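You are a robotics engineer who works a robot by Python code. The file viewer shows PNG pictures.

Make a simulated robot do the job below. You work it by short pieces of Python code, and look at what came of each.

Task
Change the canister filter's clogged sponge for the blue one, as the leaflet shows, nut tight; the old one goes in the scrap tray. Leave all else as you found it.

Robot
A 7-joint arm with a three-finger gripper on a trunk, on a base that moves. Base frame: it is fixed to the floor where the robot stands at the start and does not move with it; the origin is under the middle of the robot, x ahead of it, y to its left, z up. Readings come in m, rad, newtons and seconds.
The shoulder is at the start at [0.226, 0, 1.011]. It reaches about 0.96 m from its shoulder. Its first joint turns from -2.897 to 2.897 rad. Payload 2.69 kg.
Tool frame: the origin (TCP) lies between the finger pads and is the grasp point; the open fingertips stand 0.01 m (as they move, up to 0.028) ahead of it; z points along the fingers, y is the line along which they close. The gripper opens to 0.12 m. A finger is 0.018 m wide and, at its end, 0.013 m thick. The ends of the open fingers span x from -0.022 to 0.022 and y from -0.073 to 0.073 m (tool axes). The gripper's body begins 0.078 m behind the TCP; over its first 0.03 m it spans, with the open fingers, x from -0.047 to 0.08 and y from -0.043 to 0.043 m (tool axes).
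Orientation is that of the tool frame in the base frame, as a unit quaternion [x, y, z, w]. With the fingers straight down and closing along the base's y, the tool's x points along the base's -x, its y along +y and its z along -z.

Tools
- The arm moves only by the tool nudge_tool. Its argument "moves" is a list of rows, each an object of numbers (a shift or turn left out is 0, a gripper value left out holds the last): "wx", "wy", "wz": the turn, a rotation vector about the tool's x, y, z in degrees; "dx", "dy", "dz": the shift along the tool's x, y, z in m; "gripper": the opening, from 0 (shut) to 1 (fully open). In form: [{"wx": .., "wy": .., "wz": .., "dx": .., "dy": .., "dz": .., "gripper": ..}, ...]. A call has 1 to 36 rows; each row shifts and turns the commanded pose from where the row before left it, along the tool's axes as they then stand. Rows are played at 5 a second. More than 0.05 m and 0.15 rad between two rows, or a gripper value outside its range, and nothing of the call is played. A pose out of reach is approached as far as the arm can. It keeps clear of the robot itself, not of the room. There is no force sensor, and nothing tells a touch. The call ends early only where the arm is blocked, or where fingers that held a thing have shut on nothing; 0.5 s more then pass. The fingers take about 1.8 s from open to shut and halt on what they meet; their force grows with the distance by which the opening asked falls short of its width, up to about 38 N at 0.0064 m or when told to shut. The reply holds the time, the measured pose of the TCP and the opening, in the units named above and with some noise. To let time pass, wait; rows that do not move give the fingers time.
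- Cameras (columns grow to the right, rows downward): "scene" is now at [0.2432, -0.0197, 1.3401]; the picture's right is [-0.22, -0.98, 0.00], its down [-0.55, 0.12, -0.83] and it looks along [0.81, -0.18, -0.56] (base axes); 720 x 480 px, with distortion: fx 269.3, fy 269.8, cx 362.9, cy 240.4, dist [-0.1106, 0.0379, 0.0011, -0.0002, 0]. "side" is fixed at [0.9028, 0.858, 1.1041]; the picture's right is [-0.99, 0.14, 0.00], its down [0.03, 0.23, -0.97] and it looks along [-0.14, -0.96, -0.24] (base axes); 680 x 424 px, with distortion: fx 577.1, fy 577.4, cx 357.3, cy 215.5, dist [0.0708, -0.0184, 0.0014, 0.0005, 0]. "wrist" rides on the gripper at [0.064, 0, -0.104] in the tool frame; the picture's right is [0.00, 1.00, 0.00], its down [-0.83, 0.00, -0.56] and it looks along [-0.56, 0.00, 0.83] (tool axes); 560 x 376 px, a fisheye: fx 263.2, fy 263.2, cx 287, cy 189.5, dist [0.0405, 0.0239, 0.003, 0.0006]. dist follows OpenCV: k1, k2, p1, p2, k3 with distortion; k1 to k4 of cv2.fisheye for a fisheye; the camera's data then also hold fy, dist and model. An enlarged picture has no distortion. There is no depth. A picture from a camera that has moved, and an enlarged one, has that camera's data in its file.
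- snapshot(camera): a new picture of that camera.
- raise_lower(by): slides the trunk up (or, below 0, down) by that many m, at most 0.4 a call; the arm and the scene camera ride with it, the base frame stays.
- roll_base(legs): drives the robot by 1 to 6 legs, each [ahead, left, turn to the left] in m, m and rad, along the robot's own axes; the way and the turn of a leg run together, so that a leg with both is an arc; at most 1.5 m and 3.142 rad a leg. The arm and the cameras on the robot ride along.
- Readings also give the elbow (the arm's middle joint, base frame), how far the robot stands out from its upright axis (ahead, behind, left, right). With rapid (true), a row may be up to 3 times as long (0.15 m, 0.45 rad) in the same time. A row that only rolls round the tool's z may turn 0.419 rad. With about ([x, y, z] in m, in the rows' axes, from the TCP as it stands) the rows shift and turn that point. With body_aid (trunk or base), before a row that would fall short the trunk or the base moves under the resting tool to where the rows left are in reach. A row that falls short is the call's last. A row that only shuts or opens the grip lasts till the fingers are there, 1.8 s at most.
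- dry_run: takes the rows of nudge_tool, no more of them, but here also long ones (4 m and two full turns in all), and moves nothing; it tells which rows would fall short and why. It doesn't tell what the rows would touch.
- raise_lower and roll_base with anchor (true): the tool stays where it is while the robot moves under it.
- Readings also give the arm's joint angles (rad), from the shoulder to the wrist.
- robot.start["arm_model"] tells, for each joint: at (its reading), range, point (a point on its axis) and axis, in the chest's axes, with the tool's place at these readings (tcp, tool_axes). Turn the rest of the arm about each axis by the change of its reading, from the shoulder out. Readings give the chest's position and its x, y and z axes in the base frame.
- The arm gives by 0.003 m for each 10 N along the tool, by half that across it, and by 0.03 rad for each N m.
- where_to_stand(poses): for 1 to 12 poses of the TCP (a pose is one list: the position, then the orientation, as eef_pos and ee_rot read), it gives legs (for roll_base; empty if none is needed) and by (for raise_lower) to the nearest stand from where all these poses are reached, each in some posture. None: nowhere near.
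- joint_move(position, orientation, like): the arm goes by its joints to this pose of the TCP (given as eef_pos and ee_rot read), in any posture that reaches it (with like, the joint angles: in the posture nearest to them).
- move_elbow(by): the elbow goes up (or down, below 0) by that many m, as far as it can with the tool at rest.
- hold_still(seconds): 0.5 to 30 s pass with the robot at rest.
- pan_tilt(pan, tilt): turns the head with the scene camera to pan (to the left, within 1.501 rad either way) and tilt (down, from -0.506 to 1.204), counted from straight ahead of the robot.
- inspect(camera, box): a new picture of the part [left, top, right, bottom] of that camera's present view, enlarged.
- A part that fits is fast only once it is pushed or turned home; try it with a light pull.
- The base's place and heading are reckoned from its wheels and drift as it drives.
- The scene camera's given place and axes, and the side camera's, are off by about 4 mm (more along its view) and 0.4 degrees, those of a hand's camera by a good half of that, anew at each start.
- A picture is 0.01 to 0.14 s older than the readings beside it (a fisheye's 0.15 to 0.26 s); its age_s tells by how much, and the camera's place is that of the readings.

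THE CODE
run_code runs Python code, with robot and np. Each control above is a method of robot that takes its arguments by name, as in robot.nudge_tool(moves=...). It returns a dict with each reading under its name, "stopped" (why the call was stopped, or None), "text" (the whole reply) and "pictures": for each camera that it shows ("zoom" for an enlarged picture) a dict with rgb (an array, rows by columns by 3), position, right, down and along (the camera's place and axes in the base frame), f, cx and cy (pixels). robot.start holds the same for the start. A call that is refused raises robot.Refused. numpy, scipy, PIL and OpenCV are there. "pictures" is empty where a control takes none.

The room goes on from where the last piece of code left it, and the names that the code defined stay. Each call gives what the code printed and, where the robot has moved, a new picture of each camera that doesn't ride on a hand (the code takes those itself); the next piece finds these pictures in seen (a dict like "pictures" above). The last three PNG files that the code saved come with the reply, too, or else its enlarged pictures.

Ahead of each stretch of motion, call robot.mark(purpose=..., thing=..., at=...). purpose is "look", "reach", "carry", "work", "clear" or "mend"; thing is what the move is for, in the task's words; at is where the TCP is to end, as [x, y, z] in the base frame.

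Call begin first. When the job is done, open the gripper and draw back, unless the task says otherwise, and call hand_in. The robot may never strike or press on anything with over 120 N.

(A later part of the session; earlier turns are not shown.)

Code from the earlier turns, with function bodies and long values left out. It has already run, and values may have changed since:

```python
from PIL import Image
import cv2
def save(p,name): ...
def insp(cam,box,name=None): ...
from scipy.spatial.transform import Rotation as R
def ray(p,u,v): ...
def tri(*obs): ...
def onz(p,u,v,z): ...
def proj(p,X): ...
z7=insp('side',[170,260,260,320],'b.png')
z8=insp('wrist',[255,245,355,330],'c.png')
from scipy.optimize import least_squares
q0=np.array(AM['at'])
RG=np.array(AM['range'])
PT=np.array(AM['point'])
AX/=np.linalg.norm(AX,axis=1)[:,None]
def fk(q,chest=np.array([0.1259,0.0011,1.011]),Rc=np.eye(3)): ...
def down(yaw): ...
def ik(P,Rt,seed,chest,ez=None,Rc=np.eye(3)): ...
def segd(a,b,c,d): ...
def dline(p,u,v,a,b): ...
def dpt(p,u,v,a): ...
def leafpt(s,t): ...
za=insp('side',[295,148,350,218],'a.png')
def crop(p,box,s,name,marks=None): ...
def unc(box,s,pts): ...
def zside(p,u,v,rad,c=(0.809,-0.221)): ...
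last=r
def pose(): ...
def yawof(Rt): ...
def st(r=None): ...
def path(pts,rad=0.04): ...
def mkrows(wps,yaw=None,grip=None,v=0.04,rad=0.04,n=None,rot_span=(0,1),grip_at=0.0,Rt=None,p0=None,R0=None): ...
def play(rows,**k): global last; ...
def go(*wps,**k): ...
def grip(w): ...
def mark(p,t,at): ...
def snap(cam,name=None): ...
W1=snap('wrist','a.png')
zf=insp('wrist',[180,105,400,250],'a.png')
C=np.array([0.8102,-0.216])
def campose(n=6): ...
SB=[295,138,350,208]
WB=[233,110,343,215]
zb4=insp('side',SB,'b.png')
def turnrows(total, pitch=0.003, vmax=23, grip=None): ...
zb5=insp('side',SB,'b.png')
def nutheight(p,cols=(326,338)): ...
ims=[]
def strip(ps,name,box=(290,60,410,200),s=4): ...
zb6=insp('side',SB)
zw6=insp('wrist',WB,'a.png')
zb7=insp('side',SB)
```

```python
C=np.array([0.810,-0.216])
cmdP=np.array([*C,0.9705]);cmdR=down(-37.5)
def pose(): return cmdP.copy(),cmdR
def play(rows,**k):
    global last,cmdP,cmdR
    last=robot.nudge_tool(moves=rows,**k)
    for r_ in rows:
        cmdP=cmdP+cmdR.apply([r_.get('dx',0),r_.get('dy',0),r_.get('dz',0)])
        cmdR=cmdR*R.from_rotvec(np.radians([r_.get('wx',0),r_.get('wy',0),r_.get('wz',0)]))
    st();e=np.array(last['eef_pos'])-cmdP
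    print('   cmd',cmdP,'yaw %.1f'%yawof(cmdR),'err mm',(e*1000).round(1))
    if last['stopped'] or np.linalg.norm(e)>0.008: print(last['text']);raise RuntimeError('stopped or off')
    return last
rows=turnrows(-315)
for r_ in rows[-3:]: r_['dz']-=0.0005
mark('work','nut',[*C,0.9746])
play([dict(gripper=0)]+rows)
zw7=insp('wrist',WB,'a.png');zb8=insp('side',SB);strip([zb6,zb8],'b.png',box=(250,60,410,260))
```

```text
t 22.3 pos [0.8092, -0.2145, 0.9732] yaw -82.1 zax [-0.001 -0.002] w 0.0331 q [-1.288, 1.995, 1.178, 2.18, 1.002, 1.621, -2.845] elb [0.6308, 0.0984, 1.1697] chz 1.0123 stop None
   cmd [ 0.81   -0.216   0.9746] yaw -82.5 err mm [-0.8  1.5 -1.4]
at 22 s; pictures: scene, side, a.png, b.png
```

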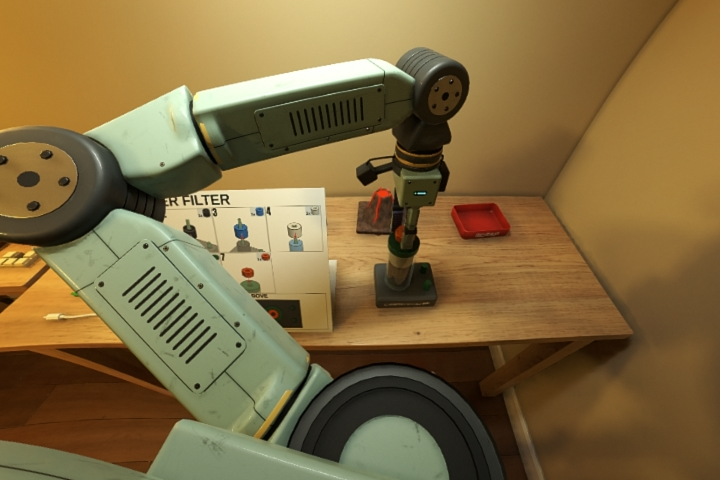

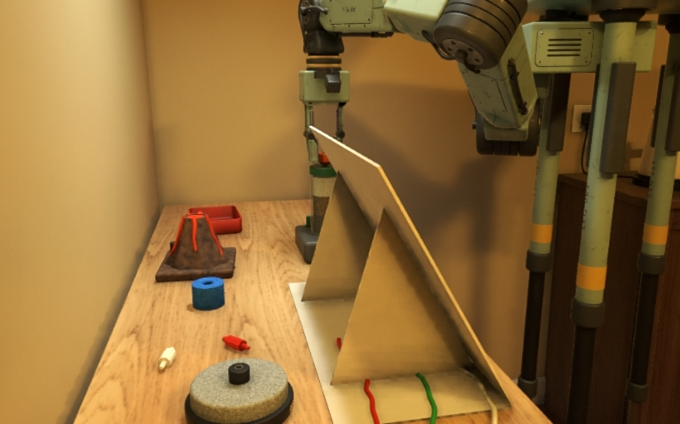

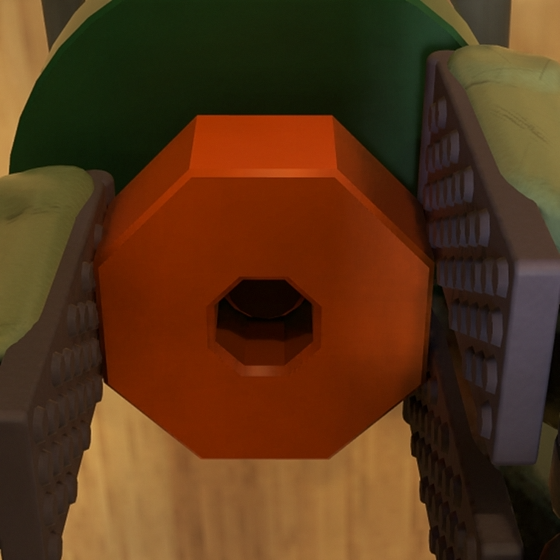

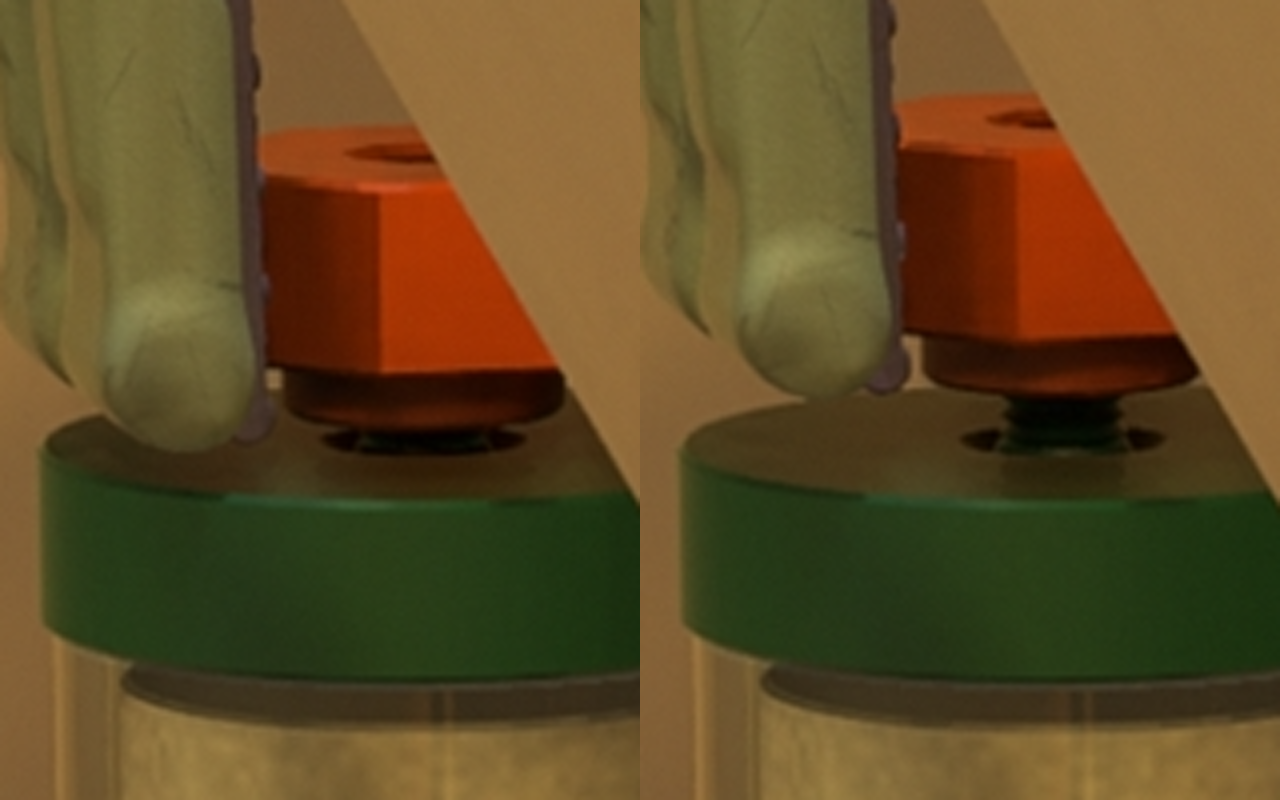

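```python
def stroke(back=0.0015):
    mark('work','nut',cmdP+[0,0,0.0041-back])
    rows=turnrows(-315)
    for r_ in rows[-3:]: r_['dz']-=0.0005
    play([dict(gripper=0.046/0.12)]+turnrows(315,pitch=back*360/315)+[dict(dz=0.0),dict(gripper=0)]+rows)
stroke(0.0025)
zw8=insp('wrist',WB,'a.png');zb9=insp('side',SB);strip([zb8,zb9],'b.png',box=(250,60,410,260))
```

```text
t 30.7 pos [0.8101, -0.2158, 0.9733] yaw -82.3 zax [-0.004 -0.002] w 0.0331 q [-1.281, 1.984, 1.169, 2.176, 1.004, 1.639, -2.85] elb [0.6386, 0.1004, 1.1681] chz 1.0099 stop None
   cmd [ 0.81   -0.216   0.9762] yaw -82.5 err mm [ 0.1  0.2 -2.9]
at 31 s; pictures: scene, side, a.png, b.png
```

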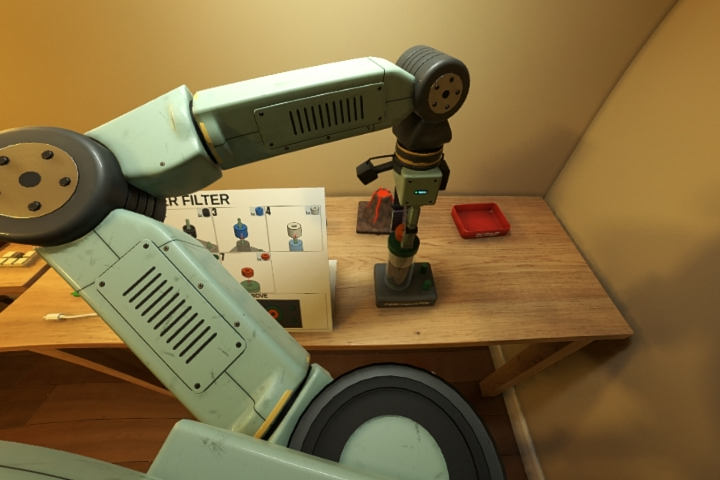

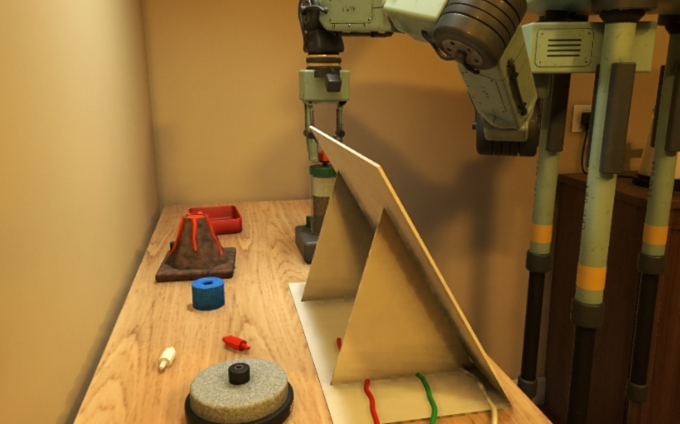

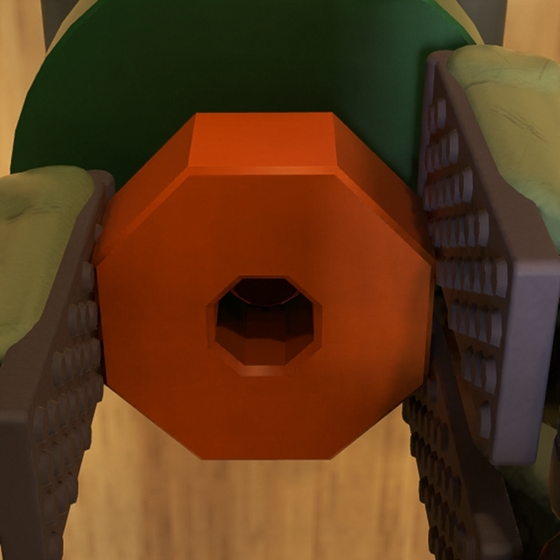

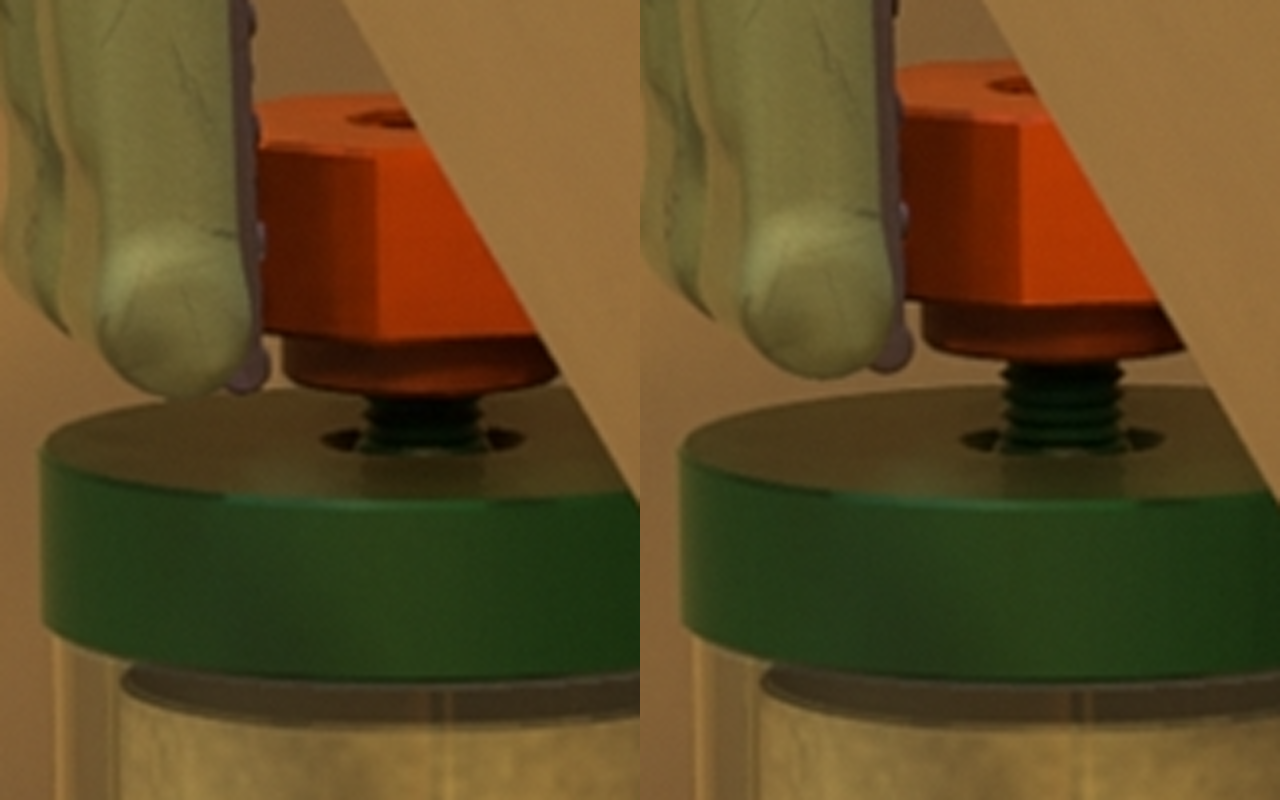

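```python
stroke(0.0015)
zw9=insp('wrist',WB,'a.png');zb10=insp('side',SB);strip([zb9,zb10],'b.png',box=(250,40,410,240))
```

```text
t 39.0 pos [0.8104, -0.214, 0.978] yaw -82.5 zax [ 0.    -0.003] w 0.0331 q [-1.299, 2.012, 1.168, 2.173, 0.984, 1.618, -2.827] elb [0.6268, 0.099, 1.174] chz 1.0099 stop None
   cmd [ 0.81   -0.216   0.9789] yaw -82.5 err mm [ 0.4  2.  -0.9]
at 39 s; pictures: scene, side, a.png, b.png
```

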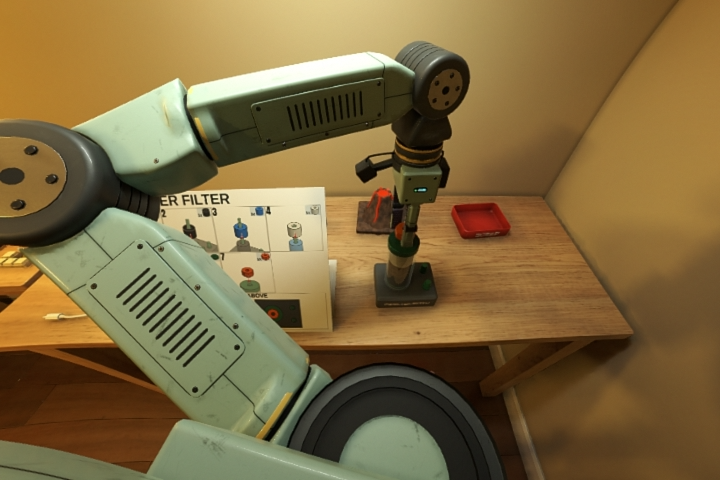

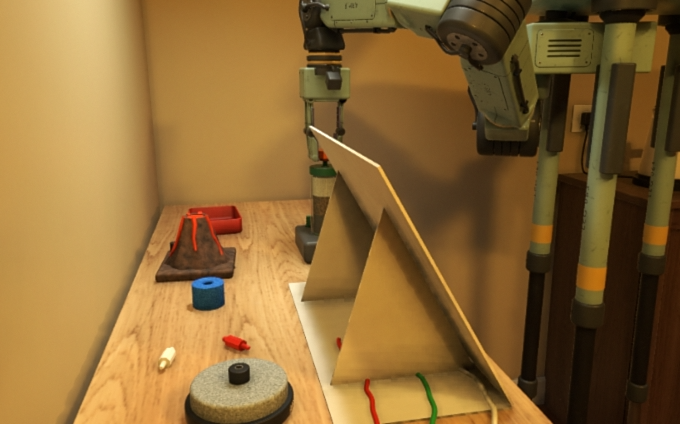

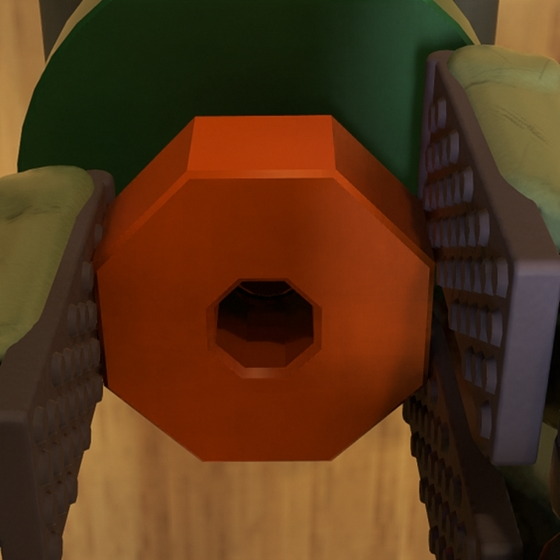

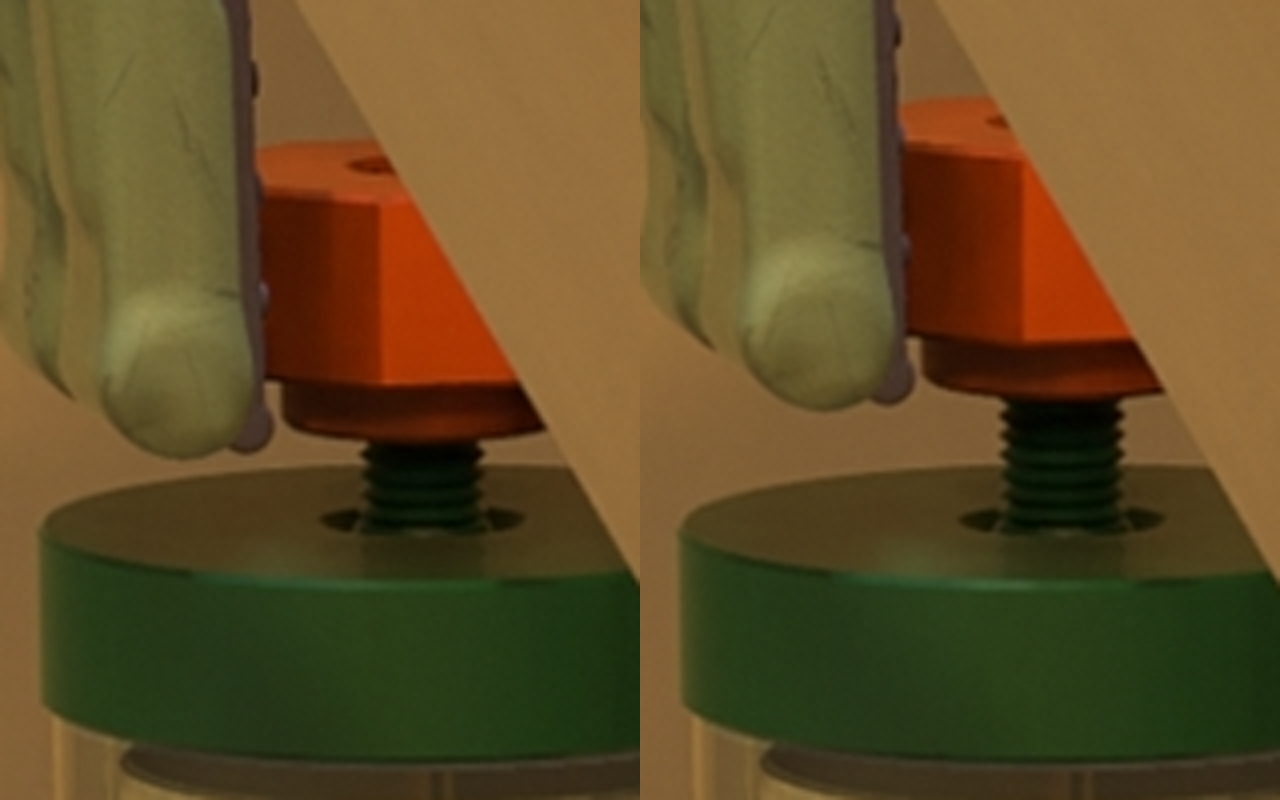

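```python
mark('work','nut',cmdP+[0,0,0.002])
play([dict(dz=-0.002)])
zb11=insp('side',SB);strip([zb10,zb11],'b.png',box=(250,40,410,240))
```

```text
t 39.6 pos [0.8097, -0.2166, 0.9806] yaw -82.5 zax [ 0.003 -0.003] w 0.0331 q [-1.297, 2.018, 1.164, 2.169, 0.979, 1.62, -2.829] elb [0.6304, 0.0942, 1.176] chz 1.01 stop None
   cmd [ 0.81   -0.216   0.9809] yaw -82.5 err mm [-0.3 -0.6 -0.3]
at 40 s; pictures: scene, side, b.png
```

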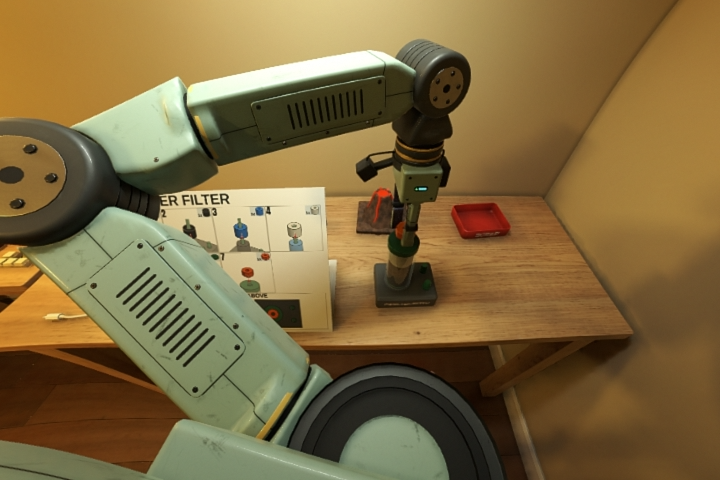

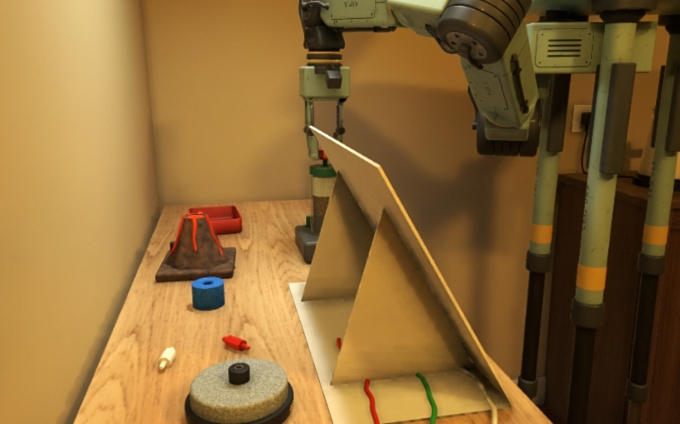

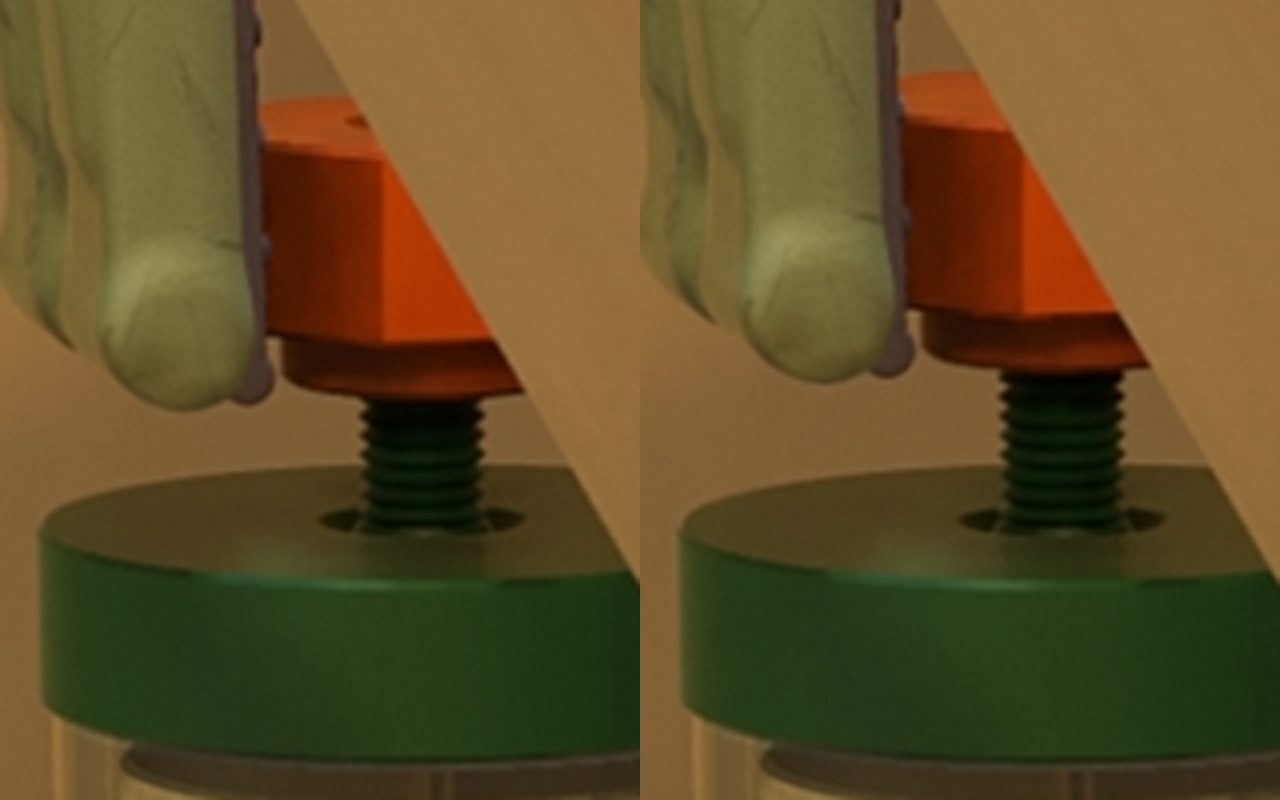

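```python
print('table by blue',zside(z7,297,355,0.0235,(1.008,0.006)),'blue top',zside(z7,288,159.5,0,(1.008,0.006)))
NUT_REF=insp('wrist',WB)
PN=np.array([0.76,-0.385])
mark('carry','nut',[*PN,0.7935])
rows=mkrows([[*C,1.02],[*PN,1.0],[*PN,0.803]],yaw=225,rad=[0.025,0.09],v=0.028,rot_span=(0.1,0.75))
print(len(rows),robot.dry_run(moves=rows)['text'])
play(rows)
Wn=snap('wrist','a.png')
zr=insp('side',SB,'b.png');zs5=insp('scene',[380,200,520,340],'c.png')
```

```text
table by blue 0.7621313053855541 blue top 0.7975040509812951
14 every row is in reach
t 42.8 pos [0.7603, -0.3852, 0.8025] yaw -135.0 zax [ 0.003 -0.007] w 0.0331 q [-0.702, 1.806, 1.587, 2.314, 1.408, 1.396, -2.527] elb [0.7868, -0.0261, 1.0941] chz 1.0098 stop None
   cmd [ 0.76  -0.385  0.803] yaw -135.0 err mm [ 0.3 -0.2 -0.5]
at 43 s; pictures: scene, side, a.png, b.png, c.png
```

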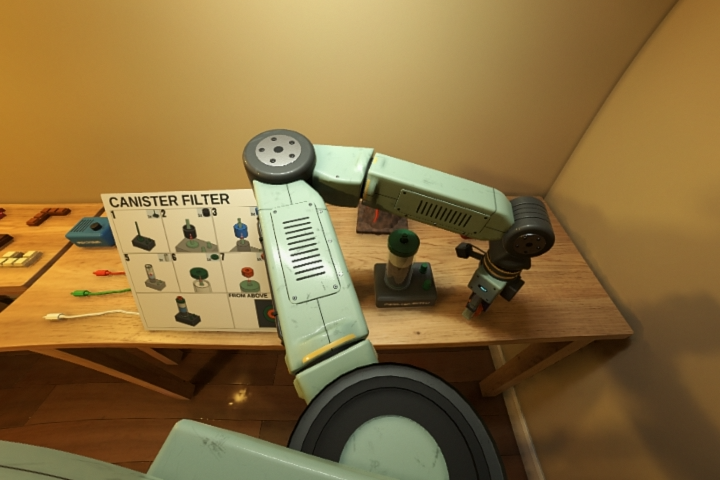

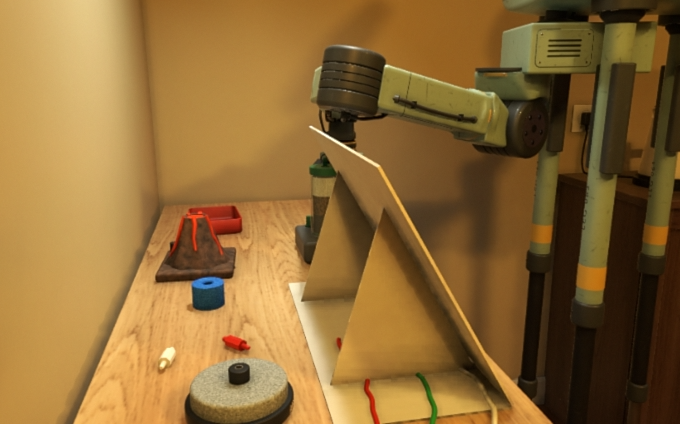

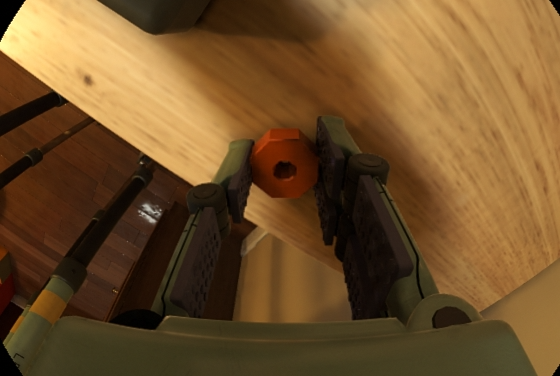

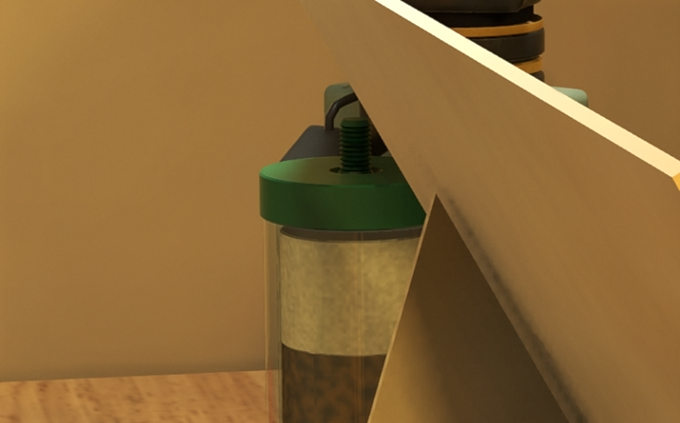

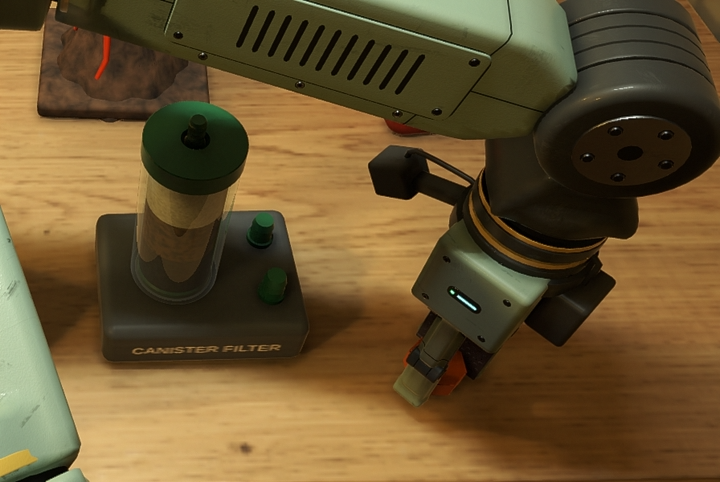

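```python
insp('side',[280,70,400,180],'a.png')
mark('carry','nut',[*PN,0.7935])
last=robot.move_elbow(by=0.09);st();print(last['text'])
Wn2=snap('wrist')
zk=insp('wrist',[60,55,120,105],'b.png')
print(Wn['position'],Wn2['position'])
```

```text
t 43.8 pos [0.7601, -0.3852, 0.8023] yaw -135.0 zax [ 0.005 -0.007] w 0.0331 q [-0.675, 2.077, 1.719, 2.314, 1.274, 1.131, -2.466] elb [0.7593, -0.0517, 1.1794] chz 1.0107 stop None
time: 43.8
eef_pos: [0.7601, -0.3852, 0.8023]
ee_rot: [0.924, 0.383, 0.001, 0.004]
gripper_width: 0.0331
joint angles: [-0.675, 2.077, 1.719, 2.314, 1.274, 1.131, -2.466]
elbow: [0.7593, -0.0517, 1.1794]
trunk travel left (down, up): [-0.588, 0.025]
robot x, y, heading: [0.2471, -0.1491, -0.148]
stands out: [0.603, 0.306, 0.306, 0.306]
chest position: [0.37, -0.1686, 1.0107]
chest axes: [[0.9894, -0.1449, 0.0003], [0.1449, 0.9894, 0.0002], [-0.0003, -0.0002, 1.0]]
head pan, tilt: [0.22, 0.848]
[ 0.8053 -0.338   0.9048] [ 0.8049 -0.3381  0.9047]
at 44 s; pictures: scene, side, a.png, b.png
```

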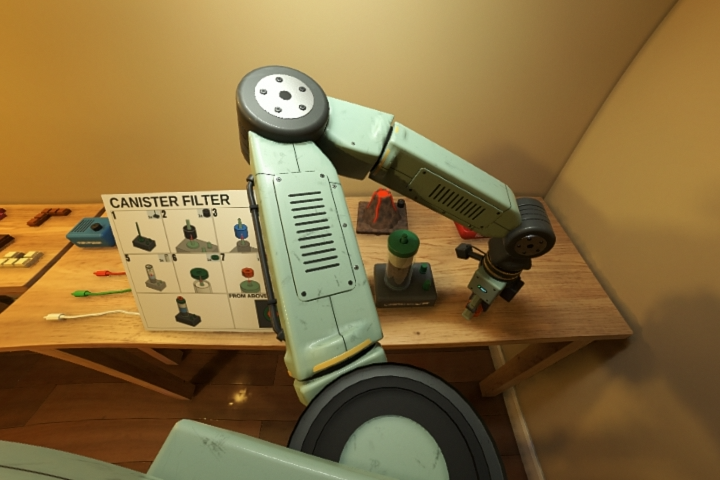

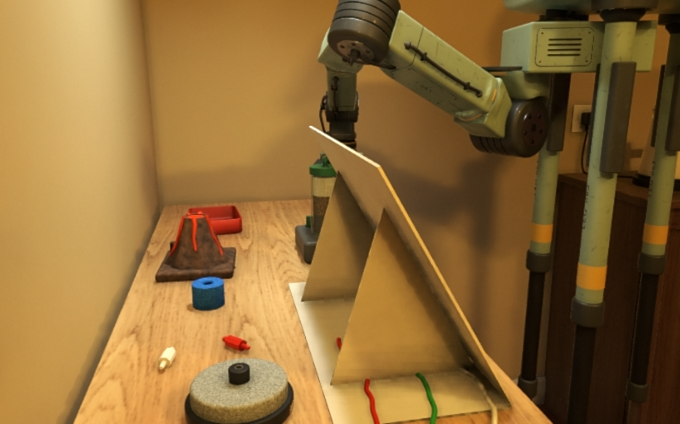

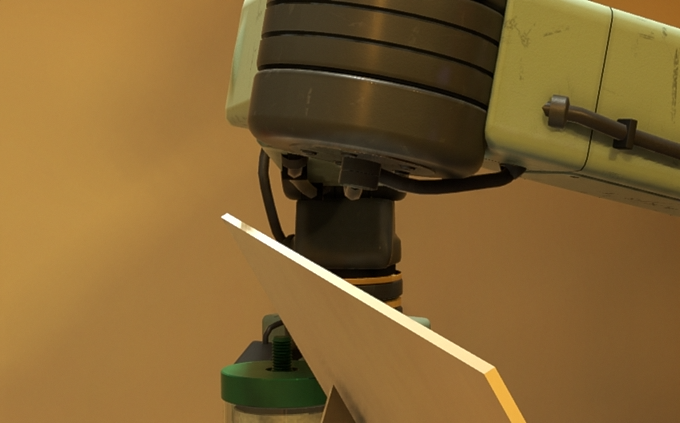

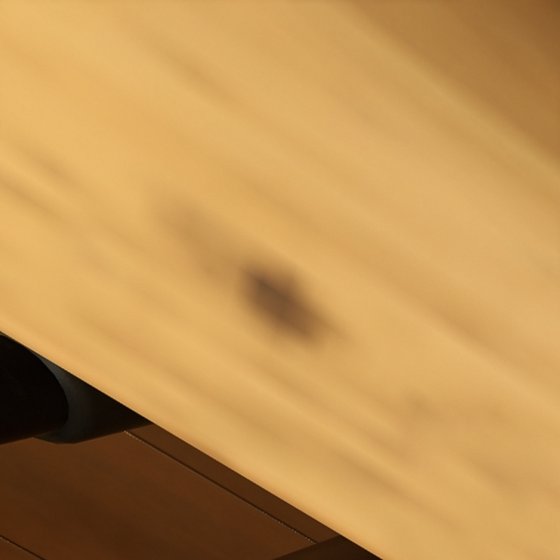

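```python
K,e=tri((zk,280,301),(zf,467.3,85.7));print(K,e,tri((zk,280,301),(z8,199,19)))
assert abs(K[2]-0.762)<0.003
go([*PN,0.7935],n=3)
zn1=insp('wrist',WB)
mark('clear','nut',[*PN,0.7935])
grip(0.055)
zn2=insp('wrist',WB)
Image.fromarray(np.hstack([NUT_REF['rgb'],zn1['rgb'],zn2['rgb']])).save('a.png')
```

```text
[ 0.7944 -0.2329  0.8792] [0.0859, 0.0859] (array([ 0.7057, -0.2639,  0.7598]), [0.002, 0.002])
Traceback (most recent call last):
  File "code30", line 3, in <module>
    assert abs(K[2]-0.762)<0.003
           ^^^^^^^^^^^^^^^^^^^^^
AssertionError
at 44 s; pictures: none, as the robot has not moved
```

```python
def ortho(p,x0,x1,y0,y1,z,res=0.001):
    xs=np.arange(x1,x0,-res);ys=np.arange(y1,y0,-res)
    X,Y=np.meshgrid(xs,ys,indexing='ij')
    uv=proj(p,np.c_[X.ravel(),Y.ravel(),np.full(X.size,z)]).reshape(*X.shape,2).astype(np.float32)
    return cv2.remap(np.ascontiguousarray(p['rgb']).astype(np.uint8),uv[...,0],uv[...,1],cv2.INTER_CUBIC)
def bp(im):
    g=np.log(im.astype(np.float32).mean(2)+5);return cv2.GaussianBlur(g,(0,0),1.5)-cv2.GaussianBlur(g,(0,0),6)
for z in np.arange(0.754,0.771,0.001):
    a=bp(ortho(W1,0.79,0.88,-0.56,-0.44,z));b=bp(ortho(Wn2,0.79,0.88,-0.56,-0.44,z))
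    print(round(z,3),round(float(np.corrcoef(a.ravel(),b.ravel())[0,1]),2),np.round(cv2.phaseCorrelate(a,b)[0],1))
Image.fromarray(np.vstack([ortho(p_,0.66,0.95,-0.75,-0.15,0.762) for p_ in (W1,Wn2)])).save('a.png')
```

```text
0.754 0.53 [-13.9 -24.8]
0.755 0.55 [7.3 5.3]
0.756 0.56 [5.4 2.7]
0.757 0.58 [4.6 2.2]
0.758 0.59 [4.2 2.9]
0.759 0.59 [4.  3.1]
0.76 0.6 [3.3 3.6]
0.761 0.6 [2.7 5. ]
0.762 0.6 [ 16.1 -34.9]
0.763 0.59 [  7.6 -26.6]
0.764 0.59 [3.2 9. ]
0.765 0.58 [4.6 1.8]
0.766 0.57 [4.3 1. ]
0.767 0.56 [-0.7 -0.9]
0.768 0.54 [-1. -1.]
0.769 0.52 [-1.2 -0.9]
0.77 0.5 [-1.9 -0.6]
0.771 0.47 [-2.3 -0.1]
at 44 s; pictures: a.png
```

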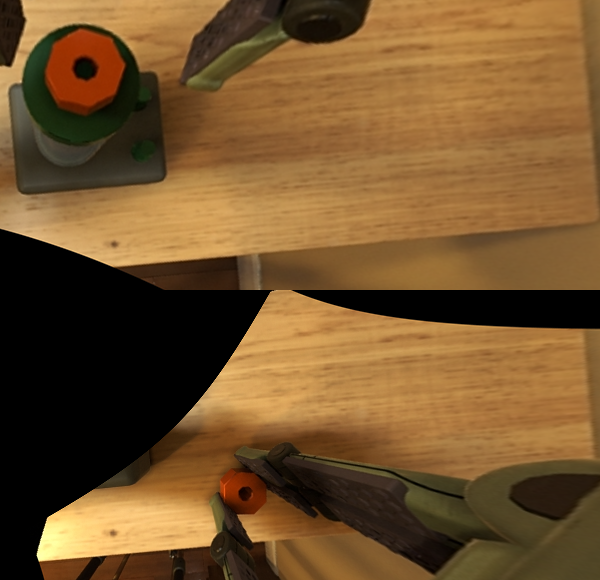

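```python
ZT=0.761
go([*PN,0.7925],n=3)
zn1=insp('wrist',WB)
mark('clear','nut',[*PN,0.7925])
grip(0.055)
zn2=insp('wrist',WB)
Image.fromarray(np.hstack([NUT_REF['rgb'],zn1['rgb'],zn2['rgb']])).save('a.png')
```

```text
t 44.7 pos [0.7603, -0.3856, 0.7928] yaw -135.0 zax [ 0.    -0.006] w 0.0331 q [-0.679, 1.976, 1.702, 2.314, 1.347, 1.204, -2.501] elb [0.7733, -0.044, 1.1458] chz 1.0104 stop None
   cmd [ 0.76   -0.385   0.7925] yaw -135.0 err mm [ 0.3 -0.6  0.3]
t 45.5 pos [0.7603, -0.3856, 0.7931] yaw -135.0 zax [ 0.    -0.006] w 0.0551 q [-0.679, 1.976, 1.702, 2.314, 1.349, 1.204, -2.501] elb [0.7733, -0.044, 1.1458] chz 1.0106 stop None
   cmd [ 0.76   -0.385   0.7925] yaw -135.0 err mm [ 0.3 -0.6  0.6]
at 46 s; pictures: scene, side, a.png
```

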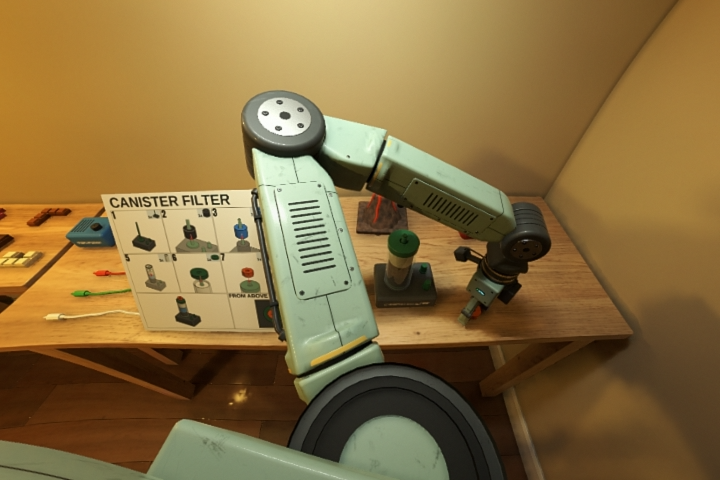

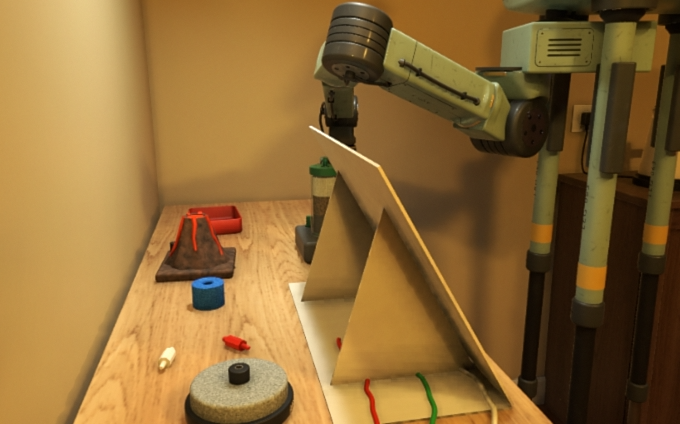

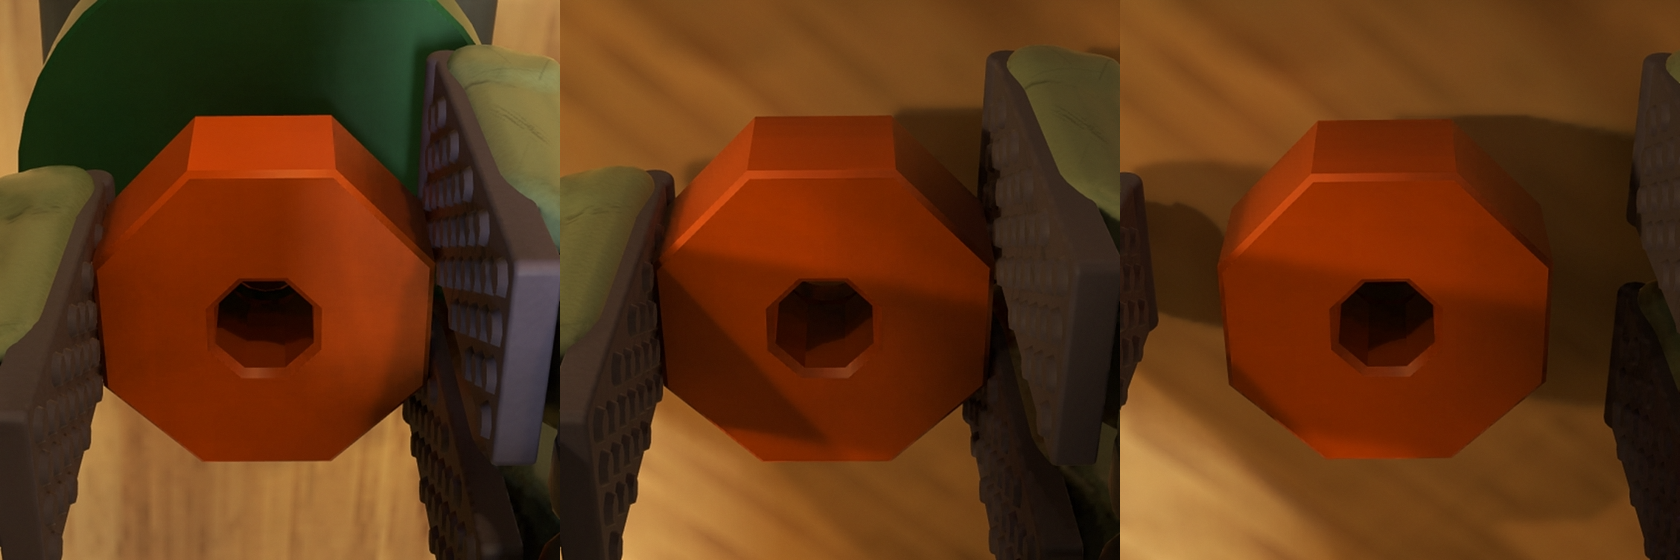

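```python
ZT=0.759
Rc=R.from_euler('z',-0.1454).as_matrix();CH=np.array([0.370,-0.1686,1.0106])
def links(q,chest,Rc=Rc):
    Rm=np.eye(3);t=np.zeros(3);pts=[];axs=[]
    for i in range(7):
        pts.append(chest+Rc@(Rm@PT[i]+t));axs.append(Rc@Rm@AX[i])
        Ri=R.from_rotvec(AX[i]*(q[i]-q0[i])).as_matrix()
        t=t+Rm@(PT[i]-Ri@PT[i]);Rm=Rm@Ri
    return np.array(pts),np.array(axs)
LEAF=np.array([leafpt(s,t) for s in np.linspace(0,1,86) for t in np.linspace(0,0.5,16)])
def dseg(P,a,b):
    t=np.clip((P-a)@(b-a)/((b-a)@(b-a)),0,1);return np.linalg.norm(P-a-t[:,None]*(b-a),axis=1)
def dcyl(P,c,ax,r_,h):
    a=(P-c)@ax;rr=np.linalg.norm(P-c-a[:,None]*ax,axis=1)
    return np.hypot(np.maximum(np.abs(a)-h,0),np.maximum(rr-r_,0))
def clear(q,chest,Rc=Rc):
    p,a=links(q,chest,Rc)
    return np.array([(dseg(LEAF,p[1],p[1]+a[2]*0.32)-0.048).min(),dcyl(LEAF,p[3],a[3],0.047,0.056).min(),(dseg(LEAF,p[5],p[5]-a[4]*0.33)-0.04).min()])
def ik2(P,Rt,chest,j2=1.81,Rc=Rc,seed=None):
    def f(q):
        p,Rq,pts=fk(q,chest,Rc)
        return [*(p-P)*10,*R.from_matrix(Rq@Rt.as_matrix().T).as_rotvec()*3,(q[1]-j2)*0.1]
    lo=RG[:,0].copy();hi=RG[:,1].copy();lo[6]=-9;hi[6]=9
    s=least_squares(f,seed if seed is not None else [-0.8,1.8,1.5,2.0,1.3,1.4,-1.5],bounds=(lo,hi));return s.x
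print('seen before',clear([-0.702,1.806,1.587,2.314,1.408,1.396,-2.527],CH),ik2(np.array([0.76,-0.385,0.803]),down(225),CH).round(3))
for dz in (0,0.024):
    ch=CH+[0,0,dz];print('trunk',dz)
    for P in [(0.76,-0.385,0.79),(0.835,-0.40,0.79),(0.83,-0.37,0.79),(0.92,-0.35,0.80),(0.79,-0.49,0.89),(0.76,-0.47,0.79),(0.85,-0.48,0.8),(0.78,-0.56,0.8),(0.81,-0.216,0.88),(1.03,-0.47,0.81),(1.008,0.006,0.80),(1.008,0.006,0.9),(1.008,0.006,1.0),(1.0,-0.2,0.95)]:
        q=ik2(np.array(P),down(180),ch);print(P,q.round(2),links(q,ch)[0][3].round(3),clear(q,ch).round(3))
ch=CH+[0,0,0.024]
for j2 in (1.81,1.9,2.0,2.1,2.15):
    q=ik2(np.array((1.008,0.006,0.80)),down(180),ch,j2);print(j2,q.round(2),links(q,ch)[0][3].round(3),clear(q,ch).round(3))
```

```text
seen before [0.0753 0.0198 0.0348] [-0.701  1.81   1.591  2.31   1.405  1.396 -2.523]
trunk 0
(0.76, -0.385, 0.79) [-0.69  1.81  1.63  2.31  1.43  1.37 -1.74] [ 0.786 -0.031  1.094] [0.075 0.018 0.032]
(0.835, -0.4, 0.79) [-0.64  1.81  1.67  2.08  1.41  1.37 -1.55] [ 0.794 -0.047  1.092] [0.069 0.014 0.027]
(0.83, -0.37, 0.79) [-0.73  1.81  1.66  2.14  1.42  1.37 -1.53] [ 0.78  -0.018  1.093] [0.08  0.019 0.025]
(0.92, -0.35, 0.8) [-0.72  1.81  1.68  1.88  1.37  1.39 -1.27] [ 0.782 -0.021  1.092] [0.079 0.017 0.02 ]
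(0.79, -0.49, 0.89) [-0.4   1.81  1.42  1.96  1.29  1.61 -1.73] [ 0.815 -0.13   1.101] [0.053 0.023 0.081]
(0.76, -0.47, 0.79) [-0.43  1.81  1.66  2.14  1.41  1.37 -1.83] [ 0.815 -0.119  1.093] [0.053 0.021 0.063]
(0.85, -0.48, 0.8) [-0.41  1.81  1.69  1.87  1.37  1.39 -1.57] [ 0.816 -0.124  1.092] [0.053 0.022 0.062]
(0.78, -0.56, 0.8) [-0.18  1.81  1.69  1.85  1.37  1.39 -1.78] [ 0.821 -0.205  1.092] [0.081 0.076 0.137]
(0.81, -0.216, 0.88) [-1.25  1.81  1.35  2.3   1.25  1.57 -1.23] [0.657 0.112 1.103] [0.175 0.115 0.081]
(1.03, -0.47, 0.81) [-0.26  1.81  1.82  1.22  1.26  1.42 -1.05] [ 0.822 -0.177  1.087] [0.067 0.045 0.089]
(1.008, 0.006, 0.8) [-1.22  1.81  1.77  1.51  1.32  1.4  -0.39] [0.666 0.11  1.089] [0.169 0.108 0.002]
(1.008, 0.006, 0.9) [-1.23  1.81  1.51  1.45  1.34  1.65 -0.39] [0.663 0.109 1.098] [0.171 0.109 0.054]
(1.008, 0.006, 1.0) [-1.16  1.81  1.26  1.31  1.41  1.92 -0.36] [0.682 0.093 1.106] [0.155 0.097 0.091]
(1.0, -0.2, 0.95) [-0.93  1.81  1.36  1.57  1.33  1.78 -0.84] [0.74  0.038 1.103] [0.11  0.052 0.064]
trunk 0.024
(0.76, -0.385, 0.79) [-0.68  1.81  1.71  2.31  1.48  1.31 -1.75] [ 0.789 -0.036  1.115] [0.087 0.035 0.046]
(0.835, -0.4, 0.79) [-0.63  1.81  1.74  2.08  1.44  1.31 -1.56] [ 0.796 -0.051  1.114] [0.082 0.032 0.044]
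(0.83, -0.37, 0.79) [-0.72  1.81  1.73  2.14  1.45  1.31 -1.54] [ 0.783 -0.023  1.114] [0.091 0.035 0.039]
(0.92, -0.35, 0.8) [-0.71  1.81  1.75  1.88  1.39  1.33 -1.27] [ 0.784 -0.024  1.114] [0.09  0.034 0.036]
(0.79, -0.49, 0.89) [-0.4   1.81  1.48  1.98  1.32  1.55 -1.74] [ 0.816 -0.129  1.123] [0.069 0.045 0.096]
(0.76, -0.47, 0.79) [-0.41  1.81  1.73  2.14  1.45  1.31 -1.83] [ 0.817 -0.124  1.114] [0.069 0.044 0.079]
(0.85, -0.48, 0.8) [-0.4   1.81  1.75  1.87  1.39  1.33 -1.58] [ 0.818 -0.128  1.114] [0.069 0.045 0.078]
(0.78, -0.56, 0.8) [-0.17  1.81  1.75  1.85  1.39  1.33 -1.79] [ 0.821 -0.209  1.114] [0.097 0.086 0.149]
(0.81, -0.216, 0.88) [-1.25  1.81  1.42  2.32  1.29  1.52 -1.23] [0.658 0.112 1.125] [0.187 0.126 0.085]
(1.03, -0.47, 0.81) [-0.25  1.81  1.89  1.22  1.23  1.36 -1.04] [ 0.823 -0.18   1.109] [0.083 0.063 0.104]
(1.008, 0.006, 0.8) [-1.21  1.81  1.83  1.52  1.31  1.33 -0.39] [0.669 0.108 1.111] [0.178 0.117 0.013]
(1.008, 0.006, 0.9) [-1.24  1.81  1.57  1.48  1.33  1.59 -0.39] [0.662 0.111 1.12 ] [0.184 0.121 0.066]
(1.008, 0.006, 1.0) [-1.18  1.81  1.33  1.35  1.38  1.85 -0.37] [0.675 0.099 1.128] [0.172 0.113 0.107]
(1.0, -0.2, 0.95) [-0.94  1.81  1.42  1.6   1.32  1.71 -0.84] [0.738 0.042 1.125] [0.124 0.07  0.082]
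1.81 [-1.21  1.81  1.83  1.52  1.31  1.33 -0.39] [0.669 0.108 1.111] [0.178 0.117 0.013]
1.9 [-1.18  1.9   1.94  1.52  1.2   1.24 -0.36] [0.673 0.096 1.139] [0.189 0.13  0.028]
2.0 [-1.13  2.    2.07  1.52  1.07  1.14 -0.31] [0.68  0.078 1.169] [0.201 0.144 0.043]
2.1 [-1.06  2.1   2.23  1.52  0.91  1.04 -0.23] [0.688 0.054 1.198] [0.213 0.161 0.056]
2.15 [-1.01  2.15  2.33  1.52  0.81  0.99 -0.18] [0.694 0.039 1.211] [0.219 0.171 0.062]
at 46 s; pictures: none, as the robot has not moved
```

```python
mark('clear','nut',[*PN,0.8165])
last=robot.raise_lower(by=0.024);st();cmdP=cmdP+[0,0,0.024];CH=CH+[0,0,0.024]
mark('reach','lid',[*C,0.951])
rows=mkrows([[*PN,1.0],[*C,1.015],[*C,0.962]],yaw=180,grip=0.084,rad=[0.08,0.025],v=0.03,rot_span=(0.1,0.75),grip_at=0.05)
print(len(rows),robot.dry_run(moves=rows)['text'])
play(rows)
LB_=[205,85,375,250]
zl=insp('wrist',LB_,'a.png');zb12=insp('side',SB,'b.png');print({k:v for k,v in zl.items() if k!='rgb'})
```

```text
t 46.4 pos [0.7604, -0.3847, 0.8167] yaw -135.0 zax [ 0.    -0.006] w 0.0551 q [-0.677, 1.976, 1.703, 2.314, 1.349, 1.204, -2.501] elb [0.7704, -0.0454, 1.1717] chz 1.0346 stop None
13 every row is in reach
t 49.4 pos [0.8086, -0.215, 0.9616] yaw 179.9 zax [ 0.002 -0.   ] w 0.0841 q [-1.234, 1.82, 1.196, 2.243, 1.143, 1.698, -1.227] elb [0.6575, 0.1089, 1.1354] chz 1.035 stop None
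   cmd [ 0.81  -0.216  0.962] yaw -180.0 err mm [-1.4  1.  -0.4]
{'position': array([ 0.8723, -0.215 ,  1.0628]), 'right': array([ 0.0047, -1.    , -0.0021]), 'down': array([-0.832 , -0.0051,  0.5548]), 'along': array([-0.5548, -0.0009, -0.832 ]), 'f': 800.8, 'cx': 269.2, 'cy': 355.7, 'age_s': 0.25}
at 49 s; pictures: scene, side, a.png, b.png
```

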